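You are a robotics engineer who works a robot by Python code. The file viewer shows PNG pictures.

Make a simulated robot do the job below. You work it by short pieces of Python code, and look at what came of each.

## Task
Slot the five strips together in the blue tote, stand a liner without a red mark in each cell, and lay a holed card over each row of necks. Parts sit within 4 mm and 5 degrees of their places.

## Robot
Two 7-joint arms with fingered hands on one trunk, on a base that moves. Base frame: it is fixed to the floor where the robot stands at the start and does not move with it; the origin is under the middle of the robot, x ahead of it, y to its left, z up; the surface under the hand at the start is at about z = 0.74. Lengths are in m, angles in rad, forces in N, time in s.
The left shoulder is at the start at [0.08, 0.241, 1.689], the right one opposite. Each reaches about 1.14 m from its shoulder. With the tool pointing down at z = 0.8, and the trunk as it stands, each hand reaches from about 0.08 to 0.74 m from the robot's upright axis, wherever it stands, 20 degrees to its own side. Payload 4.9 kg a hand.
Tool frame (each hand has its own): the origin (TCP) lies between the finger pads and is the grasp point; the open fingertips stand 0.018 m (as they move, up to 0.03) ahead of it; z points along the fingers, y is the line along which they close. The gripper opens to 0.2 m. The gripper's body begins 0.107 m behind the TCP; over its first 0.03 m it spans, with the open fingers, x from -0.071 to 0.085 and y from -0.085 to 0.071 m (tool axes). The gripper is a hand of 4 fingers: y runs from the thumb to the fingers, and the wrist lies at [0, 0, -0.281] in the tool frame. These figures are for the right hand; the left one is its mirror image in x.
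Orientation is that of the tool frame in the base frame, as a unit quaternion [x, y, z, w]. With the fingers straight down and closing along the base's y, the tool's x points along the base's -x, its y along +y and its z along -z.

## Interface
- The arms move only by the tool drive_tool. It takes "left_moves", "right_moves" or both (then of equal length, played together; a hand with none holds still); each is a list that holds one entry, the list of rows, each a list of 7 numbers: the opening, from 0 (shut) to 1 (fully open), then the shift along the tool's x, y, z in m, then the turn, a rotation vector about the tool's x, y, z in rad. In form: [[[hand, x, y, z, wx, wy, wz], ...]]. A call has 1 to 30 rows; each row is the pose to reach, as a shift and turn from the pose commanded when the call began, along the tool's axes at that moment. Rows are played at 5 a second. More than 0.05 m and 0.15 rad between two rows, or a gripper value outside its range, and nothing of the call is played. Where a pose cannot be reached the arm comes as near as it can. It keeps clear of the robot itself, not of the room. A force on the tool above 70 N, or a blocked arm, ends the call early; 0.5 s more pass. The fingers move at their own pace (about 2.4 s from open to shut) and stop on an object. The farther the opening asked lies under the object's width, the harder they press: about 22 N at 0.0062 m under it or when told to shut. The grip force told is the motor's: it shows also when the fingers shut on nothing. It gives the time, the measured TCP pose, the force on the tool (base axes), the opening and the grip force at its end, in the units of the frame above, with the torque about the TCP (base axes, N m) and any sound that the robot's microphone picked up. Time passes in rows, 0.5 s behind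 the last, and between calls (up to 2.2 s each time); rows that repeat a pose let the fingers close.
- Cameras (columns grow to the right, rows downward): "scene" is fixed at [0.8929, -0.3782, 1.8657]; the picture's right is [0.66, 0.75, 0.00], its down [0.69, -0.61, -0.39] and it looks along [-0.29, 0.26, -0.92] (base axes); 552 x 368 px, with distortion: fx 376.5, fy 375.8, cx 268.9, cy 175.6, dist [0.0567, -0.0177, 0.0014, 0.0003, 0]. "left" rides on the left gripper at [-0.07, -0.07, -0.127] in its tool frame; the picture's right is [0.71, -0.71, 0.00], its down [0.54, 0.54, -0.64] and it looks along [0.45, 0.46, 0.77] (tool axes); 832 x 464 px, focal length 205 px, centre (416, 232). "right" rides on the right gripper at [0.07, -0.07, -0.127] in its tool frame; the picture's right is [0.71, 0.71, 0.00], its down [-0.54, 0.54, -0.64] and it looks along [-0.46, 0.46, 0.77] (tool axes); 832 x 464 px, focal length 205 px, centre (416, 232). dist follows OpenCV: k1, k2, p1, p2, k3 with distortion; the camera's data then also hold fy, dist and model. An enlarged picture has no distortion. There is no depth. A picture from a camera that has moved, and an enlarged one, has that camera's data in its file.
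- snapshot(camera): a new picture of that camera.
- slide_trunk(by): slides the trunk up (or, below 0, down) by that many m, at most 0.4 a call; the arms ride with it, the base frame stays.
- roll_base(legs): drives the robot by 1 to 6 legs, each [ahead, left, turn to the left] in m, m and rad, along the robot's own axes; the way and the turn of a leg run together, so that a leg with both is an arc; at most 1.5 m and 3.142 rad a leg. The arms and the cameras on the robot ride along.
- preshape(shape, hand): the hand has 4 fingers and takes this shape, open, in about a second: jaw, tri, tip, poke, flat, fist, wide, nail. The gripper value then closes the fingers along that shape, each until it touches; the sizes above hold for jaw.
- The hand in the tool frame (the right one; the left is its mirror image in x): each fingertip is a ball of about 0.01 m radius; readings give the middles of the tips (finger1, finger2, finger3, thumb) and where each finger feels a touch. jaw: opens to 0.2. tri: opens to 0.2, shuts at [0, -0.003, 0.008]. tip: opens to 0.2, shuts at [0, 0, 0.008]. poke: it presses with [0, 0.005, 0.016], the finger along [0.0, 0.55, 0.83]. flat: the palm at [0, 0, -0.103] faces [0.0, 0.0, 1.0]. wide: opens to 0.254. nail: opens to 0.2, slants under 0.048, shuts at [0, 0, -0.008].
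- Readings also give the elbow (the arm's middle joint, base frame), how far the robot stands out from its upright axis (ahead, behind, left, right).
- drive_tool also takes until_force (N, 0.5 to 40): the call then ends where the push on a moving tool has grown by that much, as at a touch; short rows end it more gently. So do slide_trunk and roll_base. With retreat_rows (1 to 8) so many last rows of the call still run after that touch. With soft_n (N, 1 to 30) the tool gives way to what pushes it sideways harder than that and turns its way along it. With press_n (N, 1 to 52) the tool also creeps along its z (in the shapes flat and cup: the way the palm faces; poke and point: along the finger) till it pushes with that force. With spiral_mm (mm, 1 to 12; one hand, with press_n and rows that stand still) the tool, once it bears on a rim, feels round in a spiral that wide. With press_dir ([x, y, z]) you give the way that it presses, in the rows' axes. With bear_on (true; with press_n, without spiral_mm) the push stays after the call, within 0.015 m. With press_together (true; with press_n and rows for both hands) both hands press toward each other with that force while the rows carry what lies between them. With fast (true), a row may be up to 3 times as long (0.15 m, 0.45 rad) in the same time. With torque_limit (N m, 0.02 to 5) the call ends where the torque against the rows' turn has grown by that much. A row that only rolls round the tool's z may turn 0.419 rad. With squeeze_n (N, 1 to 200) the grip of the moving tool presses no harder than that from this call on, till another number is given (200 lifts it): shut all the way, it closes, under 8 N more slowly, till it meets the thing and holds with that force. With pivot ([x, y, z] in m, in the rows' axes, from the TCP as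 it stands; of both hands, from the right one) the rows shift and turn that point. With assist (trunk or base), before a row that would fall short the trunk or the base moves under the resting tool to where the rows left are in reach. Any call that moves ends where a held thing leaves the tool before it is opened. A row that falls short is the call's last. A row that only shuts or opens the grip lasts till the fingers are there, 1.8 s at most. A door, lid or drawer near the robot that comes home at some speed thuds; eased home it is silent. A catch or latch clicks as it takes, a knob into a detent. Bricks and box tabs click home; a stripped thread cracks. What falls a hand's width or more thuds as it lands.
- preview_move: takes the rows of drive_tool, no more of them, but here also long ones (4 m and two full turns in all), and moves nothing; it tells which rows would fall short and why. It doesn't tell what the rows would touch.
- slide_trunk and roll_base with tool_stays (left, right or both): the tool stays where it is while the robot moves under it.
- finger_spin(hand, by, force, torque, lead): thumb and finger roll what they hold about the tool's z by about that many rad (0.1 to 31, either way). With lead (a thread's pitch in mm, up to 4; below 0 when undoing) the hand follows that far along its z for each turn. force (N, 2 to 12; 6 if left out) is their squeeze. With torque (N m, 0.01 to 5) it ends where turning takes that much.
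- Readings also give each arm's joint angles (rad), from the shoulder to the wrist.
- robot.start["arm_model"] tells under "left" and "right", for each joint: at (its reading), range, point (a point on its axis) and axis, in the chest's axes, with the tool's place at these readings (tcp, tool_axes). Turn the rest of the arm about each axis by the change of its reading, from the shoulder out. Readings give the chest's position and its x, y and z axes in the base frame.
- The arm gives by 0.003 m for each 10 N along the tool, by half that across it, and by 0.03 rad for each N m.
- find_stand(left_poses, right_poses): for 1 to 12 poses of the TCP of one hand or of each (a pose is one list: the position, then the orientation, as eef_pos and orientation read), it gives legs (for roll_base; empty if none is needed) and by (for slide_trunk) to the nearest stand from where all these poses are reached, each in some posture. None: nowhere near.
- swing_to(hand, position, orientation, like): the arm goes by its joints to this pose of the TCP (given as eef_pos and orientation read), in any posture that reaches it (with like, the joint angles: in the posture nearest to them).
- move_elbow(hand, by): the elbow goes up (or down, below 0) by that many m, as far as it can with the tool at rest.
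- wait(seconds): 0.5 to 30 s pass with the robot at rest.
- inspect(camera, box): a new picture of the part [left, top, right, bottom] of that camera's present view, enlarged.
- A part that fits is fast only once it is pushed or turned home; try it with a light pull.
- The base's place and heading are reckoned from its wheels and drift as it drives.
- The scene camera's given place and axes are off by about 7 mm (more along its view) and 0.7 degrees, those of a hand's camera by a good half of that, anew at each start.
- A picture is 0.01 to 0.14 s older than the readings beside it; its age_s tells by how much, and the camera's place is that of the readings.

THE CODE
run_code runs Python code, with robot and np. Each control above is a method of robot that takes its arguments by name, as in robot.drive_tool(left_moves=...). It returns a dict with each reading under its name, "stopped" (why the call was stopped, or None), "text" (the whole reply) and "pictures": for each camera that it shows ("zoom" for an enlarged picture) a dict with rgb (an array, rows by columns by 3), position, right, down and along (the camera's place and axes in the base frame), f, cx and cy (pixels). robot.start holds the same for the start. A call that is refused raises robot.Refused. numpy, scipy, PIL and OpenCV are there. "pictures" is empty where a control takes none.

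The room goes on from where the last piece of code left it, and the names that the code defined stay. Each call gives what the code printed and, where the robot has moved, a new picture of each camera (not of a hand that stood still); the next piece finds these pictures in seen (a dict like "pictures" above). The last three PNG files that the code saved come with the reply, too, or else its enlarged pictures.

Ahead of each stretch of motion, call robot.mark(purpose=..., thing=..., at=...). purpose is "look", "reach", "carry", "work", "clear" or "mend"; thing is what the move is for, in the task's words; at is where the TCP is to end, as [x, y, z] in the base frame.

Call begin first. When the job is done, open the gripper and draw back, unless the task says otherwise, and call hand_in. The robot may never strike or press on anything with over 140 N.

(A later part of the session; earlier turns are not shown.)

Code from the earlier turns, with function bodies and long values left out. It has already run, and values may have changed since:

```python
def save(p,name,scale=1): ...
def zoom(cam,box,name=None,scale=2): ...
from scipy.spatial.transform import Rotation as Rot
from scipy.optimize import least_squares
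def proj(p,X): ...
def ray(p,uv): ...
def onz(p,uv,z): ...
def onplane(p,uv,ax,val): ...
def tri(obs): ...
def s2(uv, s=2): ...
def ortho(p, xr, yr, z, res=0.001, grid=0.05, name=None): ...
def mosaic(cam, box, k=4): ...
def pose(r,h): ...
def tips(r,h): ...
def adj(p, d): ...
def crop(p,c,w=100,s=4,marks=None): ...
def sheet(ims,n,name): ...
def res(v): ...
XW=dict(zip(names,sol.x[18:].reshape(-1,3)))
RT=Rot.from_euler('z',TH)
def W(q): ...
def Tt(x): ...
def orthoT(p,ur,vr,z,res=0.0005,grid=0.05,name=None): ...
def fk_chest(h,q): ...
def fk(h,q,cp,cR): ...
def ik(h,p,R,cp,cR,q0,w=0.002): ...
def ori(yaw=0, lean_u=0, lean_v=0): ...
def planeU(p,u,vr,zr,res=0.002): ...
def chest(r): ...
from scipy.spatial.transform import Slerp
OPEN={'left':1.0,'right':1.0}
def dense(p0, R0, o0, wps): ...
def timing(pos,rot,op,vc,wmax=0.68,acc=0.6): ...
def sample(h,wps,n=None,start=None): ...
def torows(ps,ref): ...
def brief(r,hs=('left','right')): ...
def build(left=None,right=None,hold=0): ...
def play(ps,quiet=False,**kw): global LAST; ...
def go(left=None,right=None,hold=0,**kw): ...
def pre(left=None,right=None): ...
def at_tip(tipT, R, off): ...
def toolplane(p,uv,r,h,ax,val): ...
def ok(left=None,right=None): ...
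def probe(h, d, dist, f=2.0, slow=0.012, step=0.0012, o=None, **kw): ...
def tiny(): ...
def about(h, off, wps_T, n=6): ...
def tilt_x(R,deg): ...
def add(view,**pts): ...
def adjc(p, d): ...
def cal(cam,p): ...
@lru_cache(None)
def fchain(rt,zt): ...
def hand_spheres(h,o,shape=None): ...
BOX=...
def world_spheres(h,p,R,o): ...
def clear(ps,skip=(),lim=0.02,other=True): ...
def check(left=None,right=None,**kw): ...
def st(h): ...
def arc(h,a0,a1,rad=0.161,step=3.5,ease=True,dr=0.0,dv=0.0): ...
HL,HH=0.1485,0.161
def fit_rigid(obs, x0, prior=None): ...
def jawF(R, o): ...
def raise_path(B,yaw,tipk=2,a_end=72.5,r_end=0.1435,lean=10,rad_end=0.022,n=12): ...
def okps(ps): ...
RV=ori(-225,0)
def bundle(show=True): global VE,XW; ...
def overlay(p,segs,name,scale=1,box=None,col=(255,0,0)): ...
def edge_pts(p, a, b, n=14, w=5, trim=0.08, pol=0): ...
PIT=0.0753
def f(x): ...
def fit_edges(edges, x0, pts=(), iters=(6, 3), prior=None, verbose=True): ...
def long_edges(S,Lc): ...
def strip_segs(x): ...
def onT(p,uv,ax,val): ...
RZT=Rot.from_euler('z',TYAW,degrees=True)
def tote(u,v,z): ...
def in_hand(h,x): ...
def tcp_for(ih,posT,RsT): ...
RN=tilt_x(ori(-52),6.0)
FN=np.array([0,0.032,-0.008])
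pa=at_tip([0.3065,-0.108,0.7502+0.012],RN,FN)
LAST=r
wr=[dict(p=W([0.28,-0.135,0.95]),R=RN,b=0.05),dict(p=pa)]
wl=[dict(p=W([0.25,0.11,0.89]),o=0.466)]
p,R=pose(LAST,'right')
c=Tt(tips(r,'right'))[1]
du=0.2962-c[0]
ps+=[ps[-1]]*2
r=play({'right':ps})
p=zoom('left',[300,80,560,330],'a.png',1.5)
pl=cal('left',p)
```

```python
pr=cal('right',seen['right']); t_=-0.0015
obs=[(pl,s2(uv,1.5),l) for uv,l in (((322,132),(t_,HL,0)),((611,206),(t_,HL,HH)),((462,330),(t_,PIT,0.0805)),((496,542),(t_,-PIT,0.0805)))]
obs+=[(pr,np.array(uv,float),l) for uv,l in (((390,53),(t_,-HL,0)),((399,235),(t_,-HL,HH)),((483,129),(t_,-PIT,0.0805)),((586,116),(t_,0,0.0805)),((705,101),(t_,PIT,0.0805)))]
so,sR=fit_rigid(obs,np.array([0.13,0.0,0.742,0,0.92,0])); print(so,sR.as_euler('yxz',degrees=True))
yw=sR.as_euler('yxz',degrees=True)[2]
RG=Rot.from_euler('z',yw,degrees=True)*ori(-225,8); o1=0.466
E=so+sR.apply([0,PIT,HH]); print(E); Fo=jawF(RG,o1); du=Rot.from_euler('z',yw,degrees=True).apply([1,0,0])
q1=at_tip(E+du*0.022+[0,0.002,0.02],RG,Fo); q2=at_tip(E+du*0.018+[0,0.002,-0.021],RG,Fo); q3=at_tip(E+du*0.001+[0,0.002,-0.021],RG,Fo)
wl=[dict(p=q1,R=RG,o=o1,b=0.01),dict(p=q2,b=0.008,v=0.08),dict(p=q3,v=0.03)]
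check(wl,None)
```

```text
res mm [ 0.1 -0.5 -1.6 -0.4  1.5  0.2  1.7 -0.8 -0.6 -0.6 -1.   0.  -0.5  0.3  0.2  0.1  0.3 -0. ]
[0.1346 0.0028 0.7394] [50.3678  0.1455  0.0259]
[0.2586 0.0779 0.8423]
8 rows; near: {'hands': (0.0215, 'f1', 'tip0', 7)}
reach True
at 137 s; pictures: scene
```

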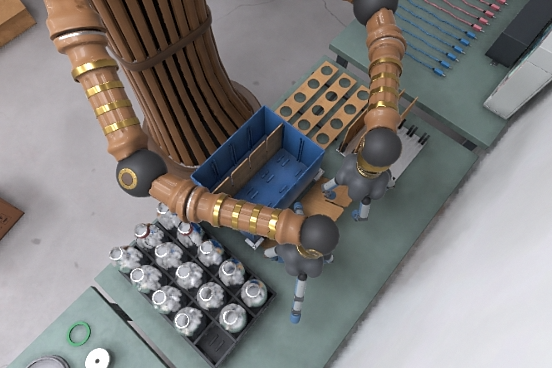

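```python
robot.mark(purpose='reach',thing='second long strip',at=[float(x) for x in q3])
r=go(wl,None); st('left')
p,R=pose(LAST,'right')
wr=[dict(p=p+RT.apply([0.007,0,-0.001]),v=0.015),dict(p=p+RT.apply([0.026,-0.02,0.016]),v=0.08,b=0.01),dict(p=W([0.295,-0.185,0.95]),b=0.04),dict(p=W([0.295,-0.28,0.975]),R=tilt_x(ori(-52),0))]
check(None,wr)
```

```text
> left joints allow a turn about the tool's z of: [1.571, -4.712]
L t=138.7 T=[0.221  0.0802 0.8351] yaw=135.41 lean(u,v)=(8.01,-0.34) F=[ 2.3 -0.4  0.3] w=0.0938 g=0.1 elb=[-0.01  0.4   1.13] q6=-1.67 q7=-1.37
mean None touch [None, None, None, [-0.0059, -0.059, -0.0133]] 
tips [[-0.0561, 0.0006, 0.007], [-0.0001, 0.0555, 0.0079], [0.0555, 0.0002, 0.0078], [0.0007, -0.0562, 0.0072]] 
 [[0.1802, 0.1194, 0.834], [0.181, 0.041, 0.8325], [0.2587, 0.041, 0.8217], [0.2598, 0.1196, 0.8226]]
10 rows; near: {'hands': (0.0219, 'f1', 'tip0', 1)}
reach True
at 139 s; pictures: scene, right, left
```

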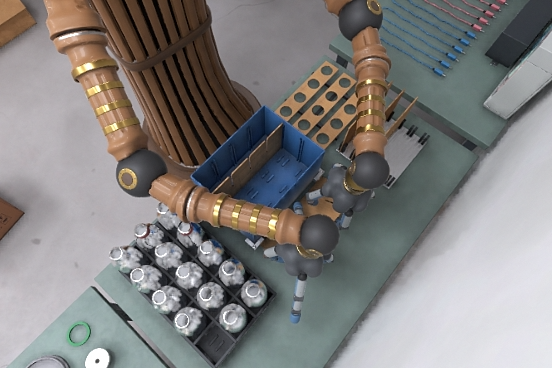

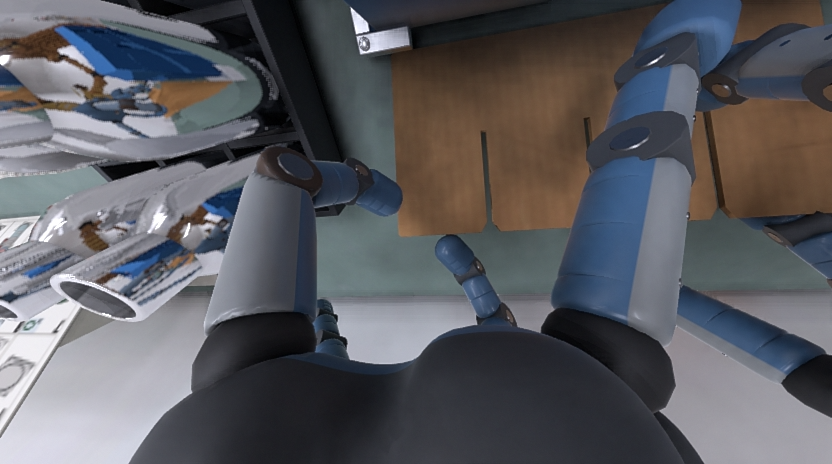

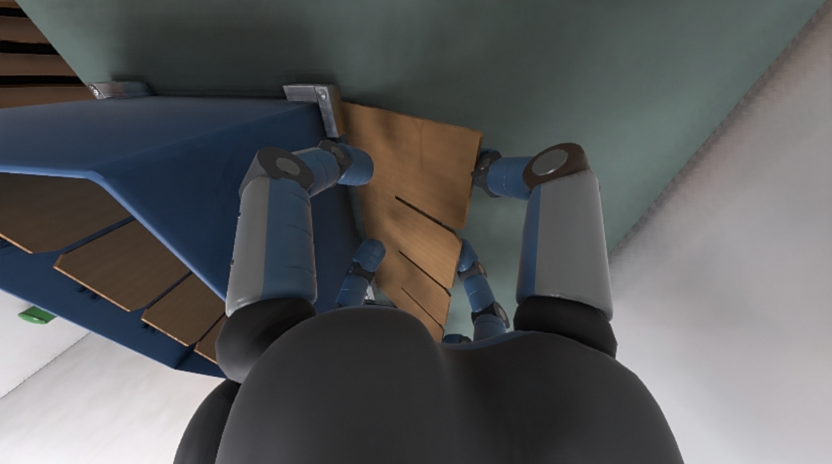

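```python
robot.mark(purpose='clear',thing='second long strip',at=[float(x) for x in wr[-1]['p']])
r=go(None,wr); st('left')
B=so+sR.apply([0,0.04,0]); B[2]=0.7405; print(B)
ps={'left':raise_path(B,0.0,a_end=66.5,lean=13.5,rad_end=0.021)}
clear(ps); good=okps(ps)
p=zoom('left',[300,80,560,345],'a.png',1.0)
```

```text
> right joints allow a turn about the tool's z of: [4.014, -2.443]
R t=141.2 T=[ 0.2925 -0.277   0.9719] yaw=-51.76 lean(u,v)=(0.46,-0.13) F=[ 0.2 -0.7  0.4] w=0.0451 g=0.0 elb=[-0.12 -0.3   1.18] q6=-1.83 q7=-0.52
mean None touch None 
tips [[-0.0561, 0.0006, 0.007], [-0.0001, 0.0555, 0.0079], [0.0555, 0.0002, 0.0078], [-0.0003, -0.0559, 0.0074]] 
 [[0.1797, 0.1193, 0.8338], [0.1808, 0.0409, 0.8324], [0.2585, 0.0412, 0.8215], [0.2582, 0.1203, 0.8223]]
[0.1346 0.0428 0.7405]
start 0.14856950048564974 32.89359924318202
12 rows; near: {}
every row is in reach
at 141 s; pictures: scene, right, a.png
```

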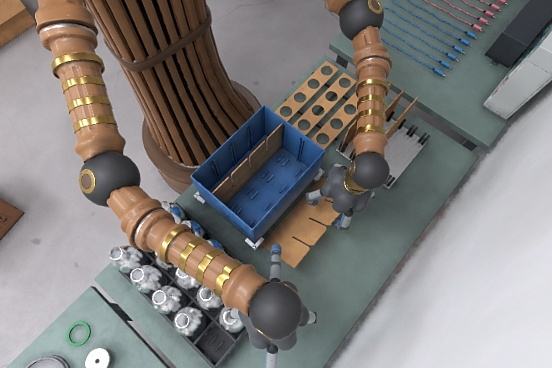

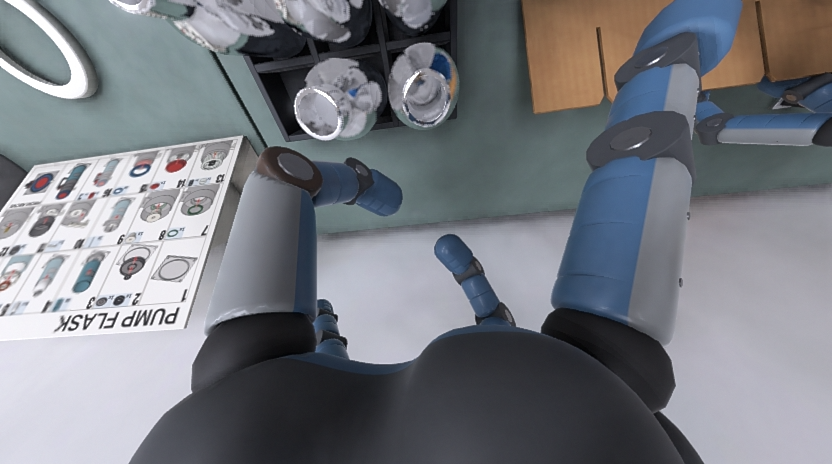

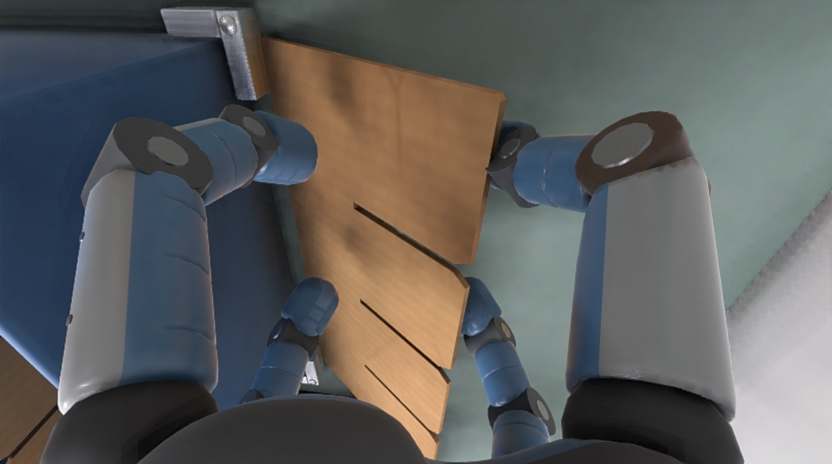

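```python
ps['left']+=[(ps['left'][-1][0]+[0,0,0.001],ps['left'][-1][1],0.0)]*2
robot.mark(purpose='work',thing='second long strip',at=[float(x) for x in ps['left'][-1][0]])
r=play(ps,squeeze_n=18); st('left')
```

```text
> left joints allow a turn about the tool's z of: [1.571, -4.363]
L t=144.4 T=[0.1786 0.0553 0.887 ] yaw=135.13 lean(u,v)=(13.20,-0.02) F=[1.  0.7 1.5] w=0.0026 g=7.7 elb=[-0.    0.4   1.14] q6=-1.78 q7=-1.30
mean None touch [[-0.0094, -0.0058, 0.0101], [0.0047, 0.008, 0.0104], [0.0074, 0.0031, 0.0089], [-0.0049, -0.0069, 0.0083]] 
tips [[-0.0155, 0.001, 0.0095], [0.0005, 0.0159, 0.009], [0.0132, -0.0005, 0.0095], [-0.0002, -0.0129, 0.0102]] 
 [[0.1652, 0.0657, 0.8804], [0.1659, 0.0439, 0.8808], [0.1858, 0.0463, 0.8756], [0.1852, 0.0645, 0.875]]
at 144 s; pictures: scene, left
```

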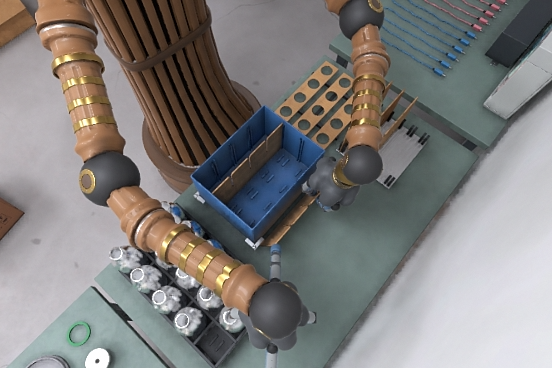

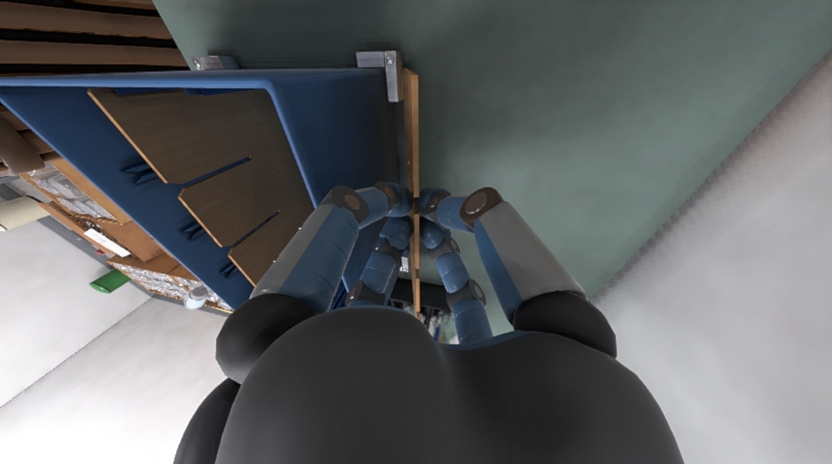

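```python
p,R=pose(LAST,'left')
wl=[dict(p=p+RT.apply([0.004,0,0.012]),v=0.05,b=0.005),dict(p=W([0.187,0.053,0.925]),R=RV,v=0.1)]
robot.mark(purpose='carry',thing='second long strip',at=[float(x) for x in W([0.04,0.05,0.893])])
r=go(wl,None); st('left')
if r['left_grip_force']>5 and r.get('left_touch'):
    r=robot.slide_trunk(by=0.175); LAST=r; brief(r); st('left')
```

```text
> left joints allow a turn about the tool's z of: [1.745, -4.363]
L t=145.8 T=[0.1876 0.0514 0.9216] yaw=134.73 lean(u,v)=(0.21,-0.10) F=[ 0.2 -0.1 -0.3] w=0.0071 g=18.0 elb=[-0.    0.42  1.15] q6=-1.74 q7=-1.15
mean None touch [None, [-0.0003, 0.006, 0.006], None, None] 
tips [[-0.0105, 0.0005, 0.0059], [-0.0001, 0.0106, 0.0069], [0.0098, 0.0, 0.0069], [0.0001, -0.01, 0.0071]] 
 [[0.1799, 0.0585, 0.9157], [0.18, 0.044, 0.9147], [0.1945, 0.0444, 0.9147], [0.1948, 0.0584, 0.9145]]
L t=148.6 T=[0.1875 0.053  1.0958] yaw=134.73 lean(u,v)=(0.36,-0.05) F=[-0.2 -0.8 -0.1] w=0.0071 g=18.0 elb=[-0.    0.42  1.33] q6=-1.74 q7=-1.15
R t=148.6 T=[ 0.2943 -0.2782  1.1465] yaw=-51.97 lean(u,v)=(0.41,0.03) F=[-0.4  0.6  0.3] w=0.0451 g=0.0 elb=[-0.12 -0.3   1.35] q6=-1.83 q7=-0.52
mean None touch [None, [-0.0001, 0.0066, 0.0065], None, None] 
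tips [[-0.0105, 0.0005, 0.0059], [-0.0001, 0.0106, 0.0069], [0.0098, 0.0, 0.0069], [0.0001, -0.01, 0.0071]] 
 [[0.1797, 0.0601, 1.09], [0.1799, 0.0456, 1.0889], [0.1944, 0.0461, 1.0889], [0.1947, 0.06, 1.0887]]
at 149 s; pictures: scene, right, left
```

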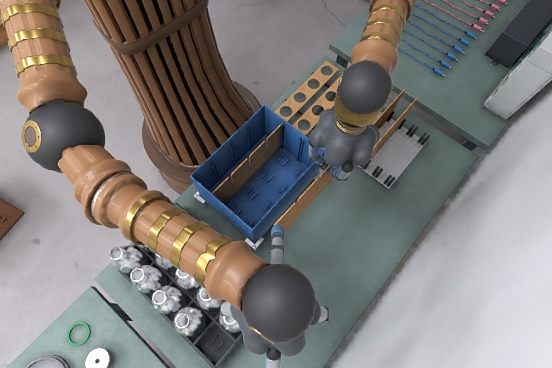

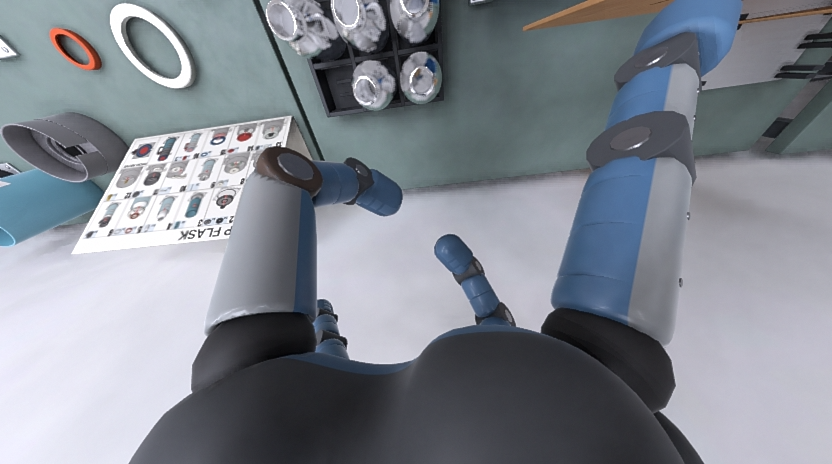

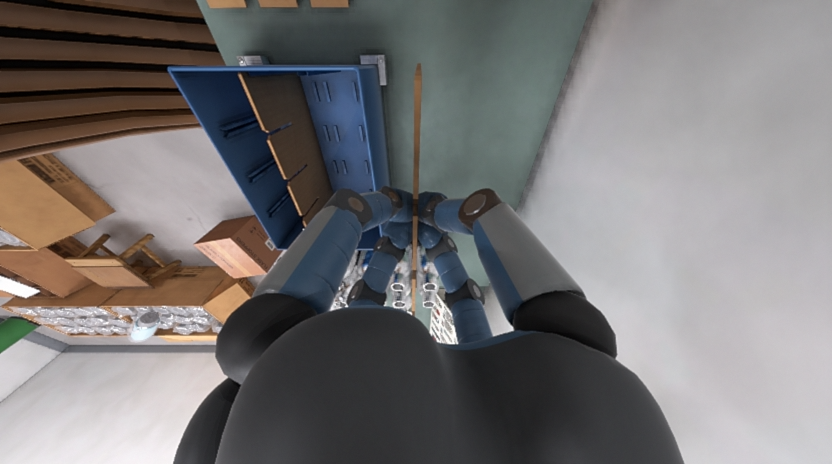

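```python
wl=[dict(p=W([0.04,0.049,1.082]),R=RV,v=0.12)]
r=go(wl,None); st('left')
ms=mosaic('scene',[190,70,345,260],6); save(ms,'a.png')
ml=mosaic('left',[300,20,540,340],4); save(ml,'b.png')
```

```text
> left joints allow a turn about the tool's z of: [2.269, -3.84]
L t=150.4 T=[0.0394 0.0484 1.0833] yaw=134.88 lean(u,v)=(-0.31,-0.10) F=[-0.3  0.1 -0.4] w=0.0071 g=17.8 elb=[-0.01  0.46  1.32] q6=-1.73 q7=-0.79
mean None touch [None, [-0.0004, 0.0062, 0.0075], None, None] 
tips [[-0.0105, 0.0005, 0.0059], [-0.0001, 0.0106, 0.0069], [0.0098, 0.0, 0.0069], [0.0001, -0.01, 0.0071]] 
 [[0.0317, 0.0555, 1.0774], [0.0318, 0.0411, 1.0763], [0.0463, 0.0415, 1.0764], [0.0466, 0.0554, 1.0763]]
at 150 s; pictures: scene, left, a.png, b.png
```

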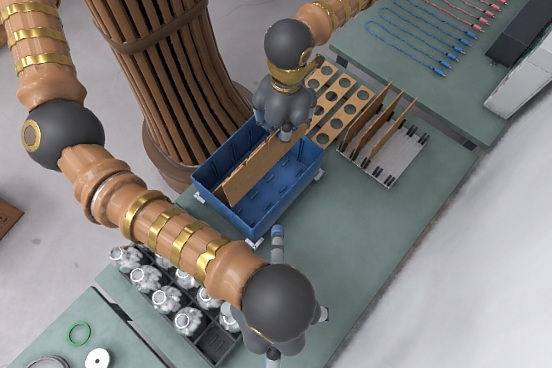

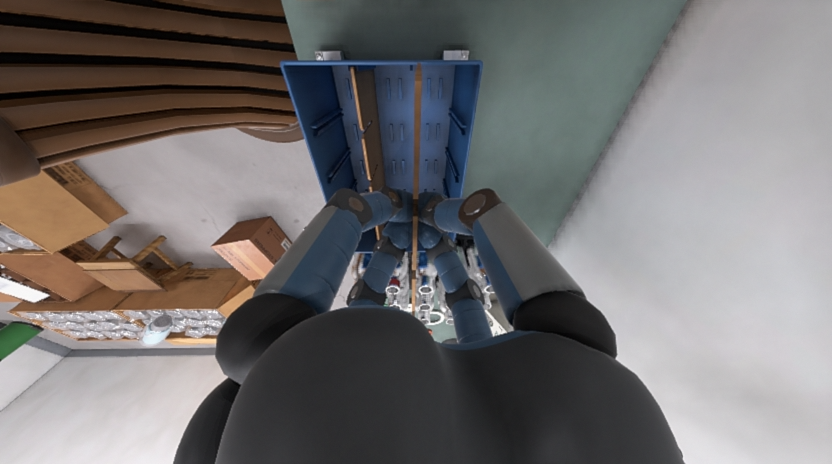

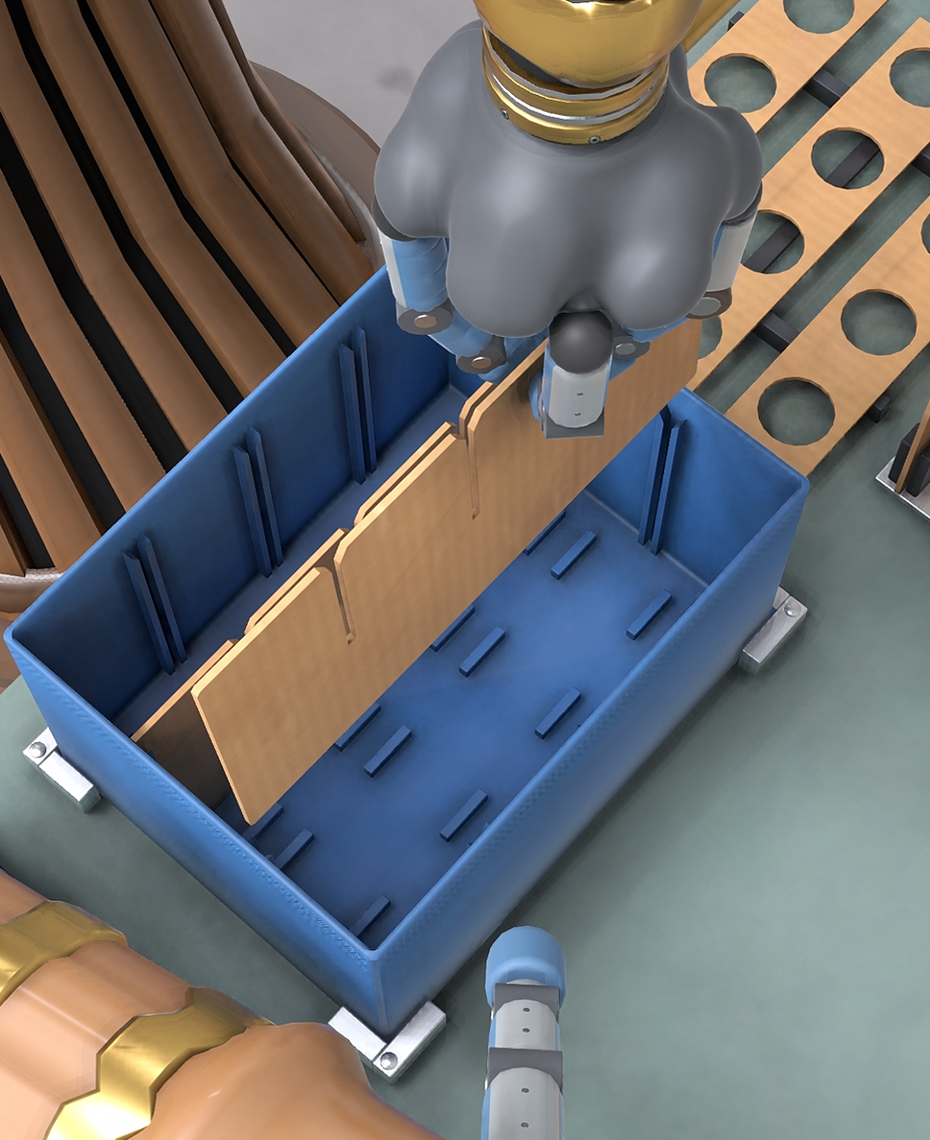

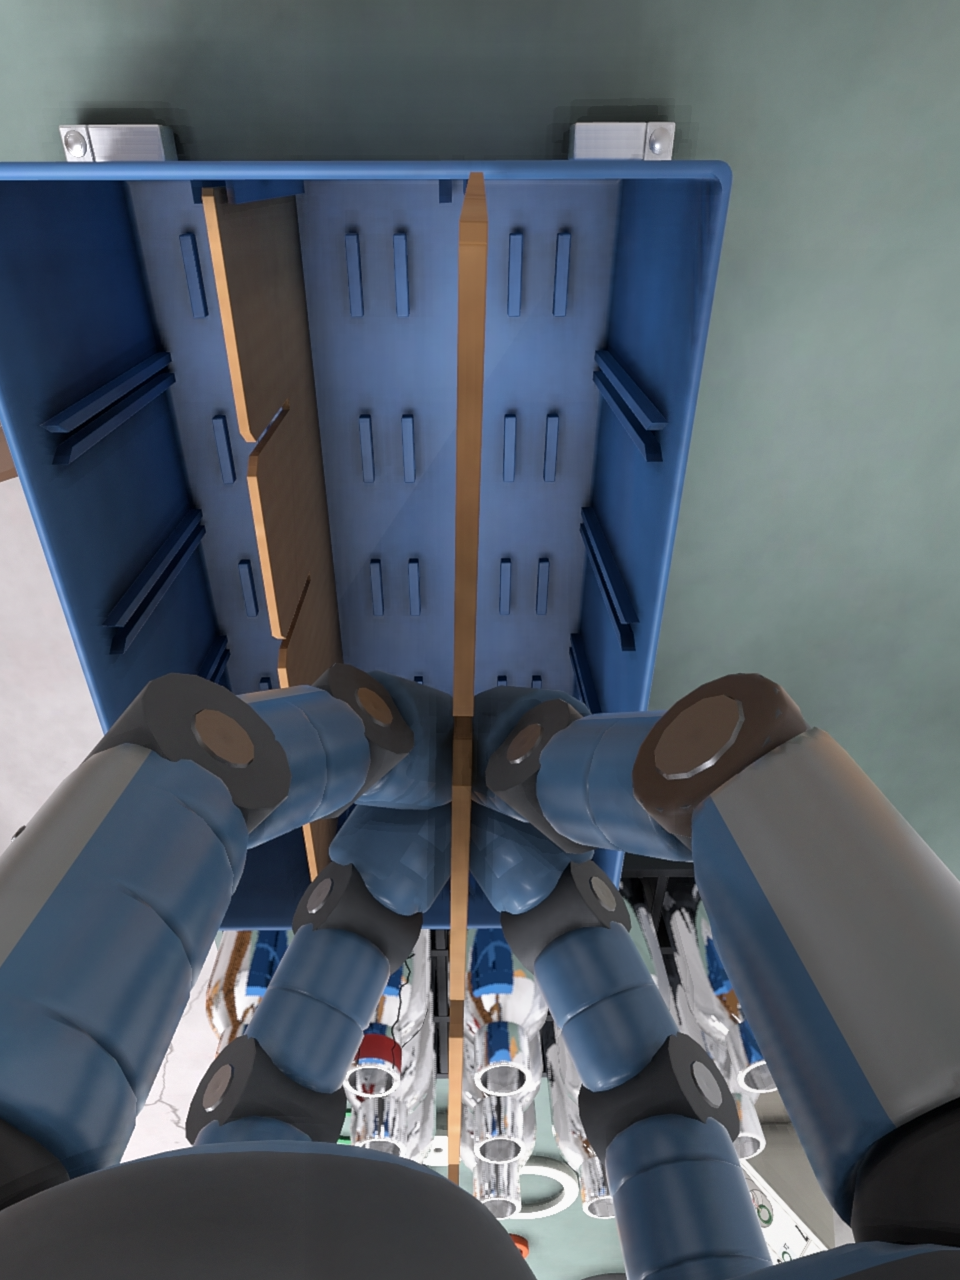

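```python
def resect(cam,p,pts,sp=0.001,sr=0.002):
    p=cal(cam,p); X=np.array([XW[n] for n in pts]); uv=np.array(list(pts.values()),float)
    s=least_squares(lambda d:np.r_[((proj(adjc(p,d),X)-uv)/1.2).ravel(),d[:3]/sp,d[3:]/sr],np.zeros(6),loss='soft_l1',x_scale='jac')
    print('resect',s.x,np.abs(s.fun).max().round(1)); return adjc(p,s.x)
L3=resect('left',ml,dict(brNL=(75,143),brFL=(659,140),q10aL=(351,233),q10aR=(357,317),q10bL=(401,233),q10bR=(403,317),q20aL=(516,233),q20aR=(515,316),q11aL=(364,416),q11aR=(368,481),q11bL=(407,416),q11bR=(410,481),q21aL=(510,416),q21aR=(509,481),q12aL=(375,561),q12aR=(378,613),q12bL=(414,561),q12bR=(415,613),q22aL=(505,561),q22aR=(504,613)))
S3=cal('scene',ms); print(proj(S3,[XW['brFL'],XW['brNR'],XW['brFR']]))
HL,HH,TT=0.1486,0.162,0.0033
pts=[(S3,(194,688),(0,-HL,HH)),(S3,(250,825),(TT/2,-HL,0)),(S3,(698,376),(TT/2,HL,0)),(S3,(351,642),(TT/2,-PIT,HH/2)),(S3,(475,518),(TT/2,0,HH/2)),
(L3,(477,172),(0,HL,0)),(L3,(474,222),(0,HL,HH)),(L3,(463,716),(0,PIT+0.0068,HH)),(L3,(461,786),(0,PIT-0.0068,HH)),(L3,(457,1000),(0,0.0068,HH)),(L3,(456,1037),(0,-0.0068,HH)),(L3,(454,1164),(0,-PIT+0.0068,HH))]
pts=[(p,np.array(uv,float),l) for p,uv,l in pts]
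x0=fit_edges([],[0.04,0,0.935,0,0,0],pts,iters=(1,))
t=TT/2
E_=[(S3,(t,-HL,0),(t,HL,0),24),(S3,(-t,-HL,HH),(-t,-PIT-0.008,HH)),(S3,(-t,-HL,0),(-t,-HL,HH)),(S3,(t,HL,0),(t,HL,0.04),5),(L3,(t,HL,HH),(t,0.085,HH)),(L3,(-t,HL,HH),(-t,0.085,HH)),(L3,(t,-0.01,HH),(t,-0.06,HH),6),(L3,(-t,-0.01,HH),(-t,-0.06,HH),6)]
xs=fit_edges(E_,x0,pts[3:]+[pts[5]]*3,iters=(4,3))
print('corner by ray',Tt(onz(L3,(477,172),0.937)),'rim inner',Tt(onz(L3,(477,179.5),0.913)),'mouth',Tt(onz(L3,(439,203),0.894)), 'fit corner',xs[:3]+Rot.from_rotvec(xs[3:6]).apply([0,HL,0]))
```

```text
resect [-0.0003 -0.0001 -0.0002  0.0003 -0.0009 -0.0001] 1.5
[[ 791.65    608.5588]
 [  36.7683  750.2369]
 [ 389.2937 1059.5777]]
res [(2, 1.6, 2.2), (2, 1.1, 0.8), (2, -1.1, 0.8), (2, -0.1, 0.6), (2, -0.2, 0.8), (2, 0.1, 0.1), (2, 0.0, 0.2), (2, 0.7, 0.7), (2, -0.8, 1.2), (2, -0.0, 0.2), (2, -0.4, 0.2), (2, -0.2, 0.6)]
sd [0.3607 0.2711 0.3042] [0.0998 0.1245 0.0853] []
pose [0.0408 0.0001 0.9318] [ 1.37 -1.4  -1.49] []
res [(24, 0.1, 0.2), (10, 0.5, 0.1), (10, -0.2, 0.3), (5, 0.0, 0.1), (10, 0.2, 0.2), (10, -0.3, 0.2), (6, 0.3, 0.4), (6, 0.1, 0.1), (2, -0.4, 0.9), (2, -0.5, 1.1), (2, -0.1, 0.0), (2, -0.5, 0.1), (2, 1.2, 1.5), (2, -0.3, 0.3), (2, 0.6, 1.1), (2, 0.3, 0.6), (2, 0.5, 1.4), (2, -0.1, 0.0), (2, -0.1, 0.0), (2, -0.1, 0.0)]
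sd [0.1126 0.1297 0.3293] [0.0662 0.0388 0.0256] []
pose [0.0407 0.0002 0.9325] [ 1.38 -1.41 -1.47] []
corner by ray [0.0445 0.1487 0.937 ] rim inner [0.0451 0.147  0.913 ] mouth [0.0338 0.1412 0.894 ] fit corner [0.0445 0.1488 0.9361]
at 150 s; pictures: none, as the robot has not moved
```

```python
IH=in_hand('left',xs)
Rr=RZT*Rot.from_euler('x',1.0,degrees=True)
corner=np.array([0.0403,0.1478,0.9185]); q,Rq=tcp_for(IH,corner-Rr.apply([0,HL,0]),Rr)
robot.mark(purpose='carry',thing='second long strip',at=[float(a) for a in q-[0,0,0.172]])
p,R=pose(LAST,'left'); qa=q+[0,0,0.008]
ps=[(p+(qa-p)*0.5,Slerp([0,1],Rot.concatenate([R,Rq]))(0.5),0.0),(qa,Rq,0.0)]+[(q+[0,0,z],Rq,0.0) for z in (0.005,0.003,0.0015,0)]
r=play({'left':ps},until_force=2.5); print(Tt(q),'rot err',np.degrees((pose(r,'left')[1]*Rq.inv()).as_rotvec()))
pl=cal('left',zoom('left',[380,35,450,85],'b.png',1.0))
ps_=cal('scene',zoom('scene',[205,178,255,220],'a.png',1.2))
```

```text
> left joints allow a turn about the tool's z of: [2.269, -3.84]
L t=152.1 T=[0.0402 0.0481 1.0669] yaw=136.34 lean(u,v)=(1.28,0.28) F=[0.5 0.1 0.2] w=0.0071 g=18.7 elb=[-0.01  0.46  1.31] q6=-1.70 q7=-0.79
[0.0409 0.0484 1.0664] rot err [-0.0245  0.1895  0.217 ]
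at 152 s; pictures: scene, left, b.png, a.png
```

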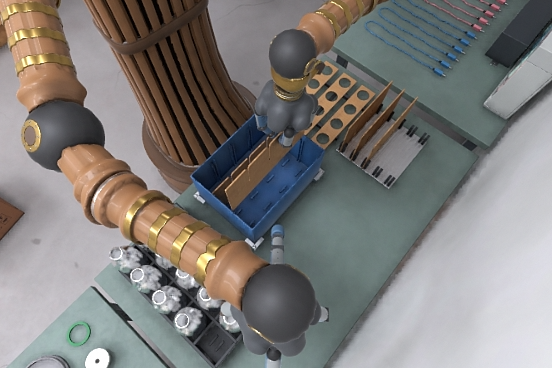

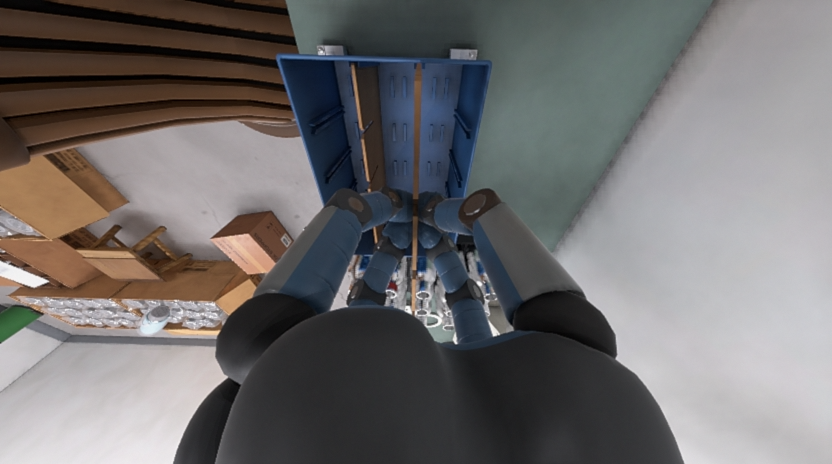

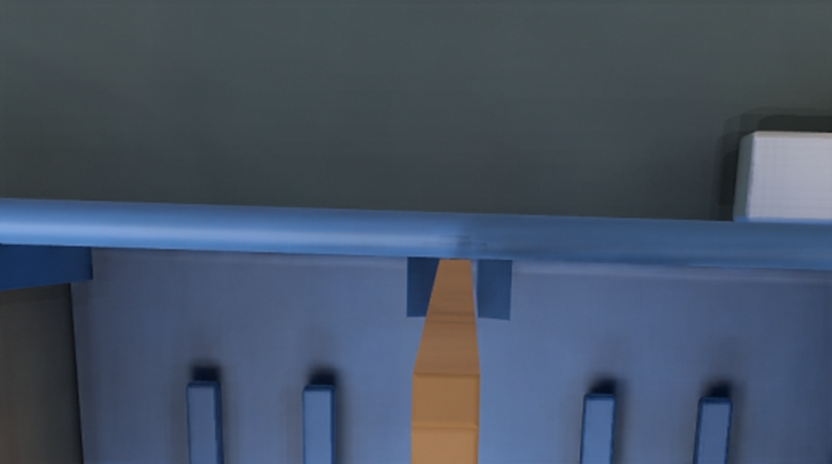

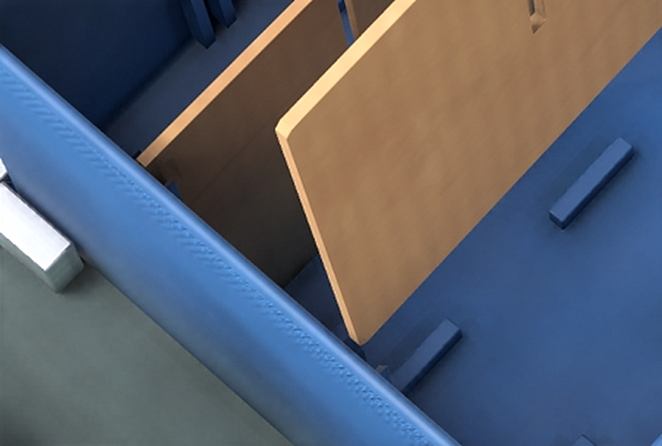

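```python
p,R=pose(LAST,'left'); b0=Tt(p+R.apply(IH[0])); Rs0=RT.inv()*R*IH[1]; print(b0,np.degrees(Rs0.as_rotvec()))
sl=Slerp([0,1],Rot.concatenate([Rs0,RZT]))
zs=np.r_[0.001,0.0025,0.004,0.006,np.arange(0.009,0.05,0.004),np.arange(0.054,0.125,0.005)]
ps=[(*tcp_for(IH,b0+[0,-0.0005,-z],sl(float(np.clip((z-0.006)/0.025,0,1)))),0.0) for z in zs]; print(len(ps))
r=play({'left':ps},until_force=4); st('left')
if not r['stopped']:
    p,R=pose(LAST,'left'); b1=Tt(p+R.apply(IH[0])); print(b1)
    r=probe('left',[0,0,-1],b1[2]-0.7415+0.004,f=4,slow=0.012,step=0.002); st('left'); p,R=pose(LAST,'left'); print(Tt(p+R.apply(IH[0])))
ps_=cal('scene',zoom('scene',[190,100,330,250],'a.png',2))
```

```text
[ 0.0386 -0.001   0.9164] [ 0.9991  0.1908 -0.0347]
30
  > left joints allow a turn about the tool's z of: [2.269, -4.363]
L t=158.5 T=[0.0411 0.0507 0.9423] yaw=136.33 lean(u,v)=(1.15,1.36) F=[0.2 0.1 0. ] w=0.0071 g=17.8 elb=[-0.04  0.47  1.25] q6=-1.54 q7=-0.87
mean None touch [None, [-0.0006, 0.0063, 0.0065], None, None] 
tips [[-0.0105, 0.0005, 0.0059], [-0.0001, 0.0106, 0.0069], [0.0098, 0.0, 0.0069], [0.0001, -0.01, 0.0071]] 
 [[0.033, 0.0574, 0.9364], [0.0335, 0.0429, 0.9357], [0.048, 0.0437, 0.9354], [0.0479, 0.0576, 0.9349]]
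[ 0.0398 -0.0013  0.7928]
STOPPED: stopped in row 14 (left hand): the force on the tool changed by as much as was asked; the commanded pose now lies on the row's line, as far along as the tool got
  > left joints allow a turn about the tool's z of: [2.269, -4.538]
  > stopped in row 14 (left hand): the force on the tool changed by as much as was asked; the commanded pose now lies on the row's line, as far along as the tool got
L t=161.8 T=[0.0418 0.0485 0.8925] yaw=136.33 lean(u,v)=(1.15,1.36) F=[ 0.3 -1.1 -0.1] w=0.0071 g=18.0 elb=[-0.05  0.46  1.23] q6=-1.47 q7=-0.90
mean None touch [None, [0.0, 0.0057, 0.0073], None, None] 
tips [[-0.0105, 0.0005, 0.0059], [-0.0001, 0.0106, 0.0069], [0.0098, 0.0, 0.0069], [0.0001, -0.0099, 0.0066]] 
 [[0.0338, 0.0553, 0.8866], [0.0343, 0.0408, 0.8859], [0.0488, 0.0416, 0.8856], [0.0486, 0.0555, 0.8856]]
[ 0.0406 -0.0035  0.743 ]
at 162 s; pictures: scene, left, a.png
```

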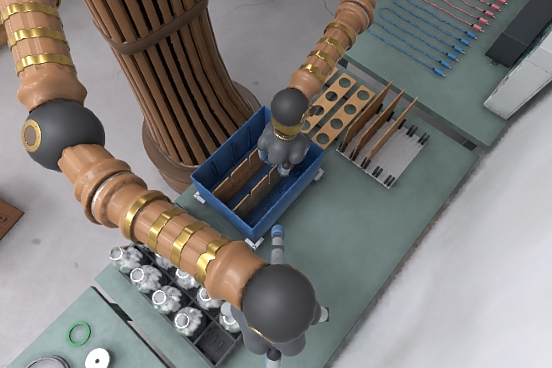

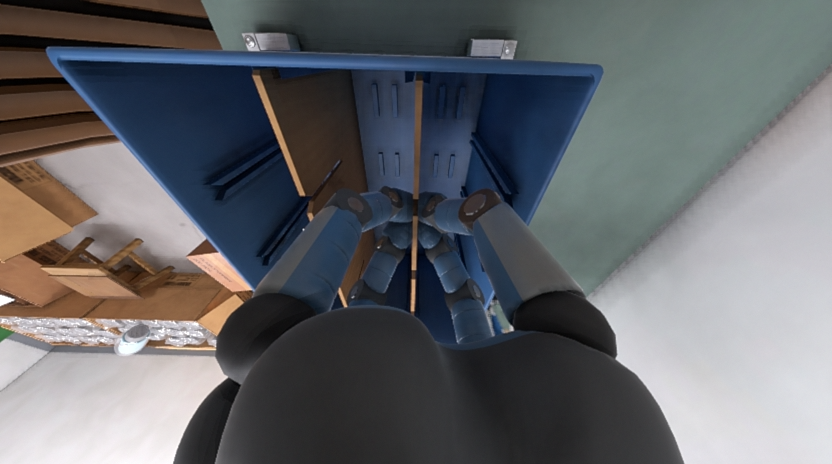

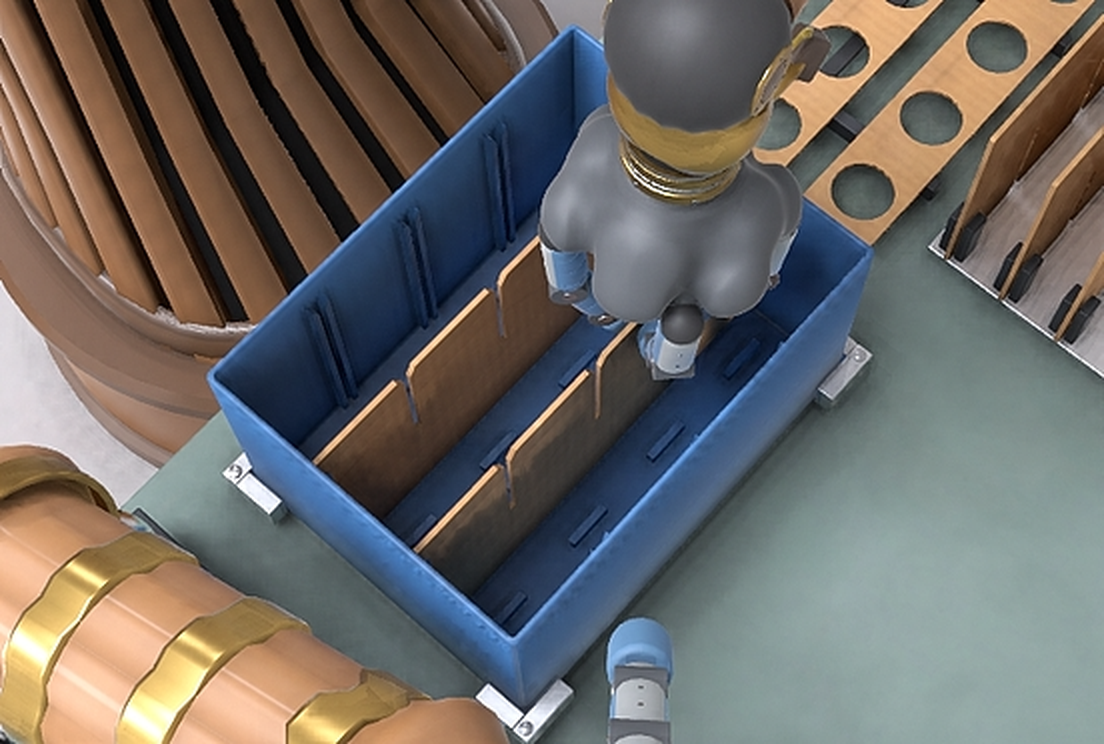

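```python
BOX['long2']=(0.037,0.043,-0.15,0.148,0.7,0.906)
p,R=pose(LAST,'left'); OP=0.125
SU={'s1':0.1233,'s2':0.1683,'s3':0.2135}
RS=Rot.from_euler('z',-0.25,degrees=True)*ori(-225,0)
g=W([SU['s1']-0.0005,0.369,0.897])
OPEN['left']=OP
wl=[dict(p=p+[0,0,0.065],b=0.03),dict(p=g+[0,0,0.062],R=RS,b=0.025),dict(p=g+[0,0,0.03],v=0.12),dict(p=g,v=0.06)]
check(wl,None,skip=('long2',))
```

```text
14 rows; near: {('left', 's1'): (0.0004, 'tip2', 13), ('left', 's2'): (0.0012, 'f3', 13)}
reach True
at 162 s; pictures: scene
```

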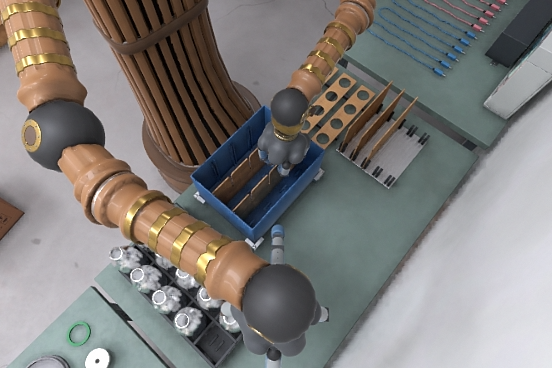

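```python
robot.mark(purpose='clear',thing='second long strip',at=[float(a) for a in p+[0,0,0.065]])
r=play({'left':[(p,R,OP)]},quiet=True); print(r['left_width'],r['left_fingertips'])
robot.mark(purpose='reach',thing='first short strip',at=[float(a) for a in g])
r=go(wl[:3],None); st('left')
ml=mosaic('left',[280,20,660,340],3); save(ml,'b.png'); L4=cal('left',ml)
ms=mosaic('scene',[190,100,330,250],6); S4=cal('scene',ms)
def lstrip_fit(S,u0):
    t=TT/2
    E_=[(S,(-t,a,HH),(-t,b,HH),6) for a,b in ((-0.1,-0.085),(-0.066,-0.009),(0.009,0.066),(0.085,0.146))]+[(S,(t,a,HH),(t,b,HH),6) for a,b in ((-0.1,-0.085),(-0.066,-0.009),(0.009,0.066),(0.085,0.146))]
    return E_
segs=[]
for u in (-PIT/2,PIT/2):
    for j in (-1,0,1): segs+=[(tote(u,j*PIT,0.9055),tote(u,j*PIT,0.83))]
    segs+=[(tote(u,-HL,0.9055),tote(u,HL,0.9055))]
for j in (-1,0,1): segs+=[(tote(-0.106,j*PIT,0.894),tote(-0.106,j*PIT,0.745))]
overlay(S4,segs,'a.png',scale=1.5);
```

```text
0.0251 [[-0.0207, -0.0004, 0.0066], [0.0, 0.0208, 0.0082], [0.0209, 0.0003, 0.0082], [0.0003, -0.0231, 0.0076]]
  > left joints allow a turn about the tool's z of: [1.745, -5.061]
L t=165.6 T=[0.1233 0.3708 0.9252] yaw=134.37 lean(u,v)=(-0.16,0.46) F=[-0.2 -0.2 -0.1] w=0.0253 g=0.1 elb=[-0.14  0.7   1.28] q6=-1.44 q7=-1.38
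mean None touch None 
tips [[-0.0208, 0.0, 0.0078], [-0.001, 0.0217, 0.0084], [0.0221, 0.0003, 0.0082], [0.0003, -0.0231, 0.0076]] 
 [[0.1088, 0.3856, 0.9172], [0.1072, 0.3562, 0.9169], [0.1386, 0.3547, 0.9172], [0.1401, 0.3866, 0.9175]]
at 166 s; pictures: scene, left, b.png, a.png
```

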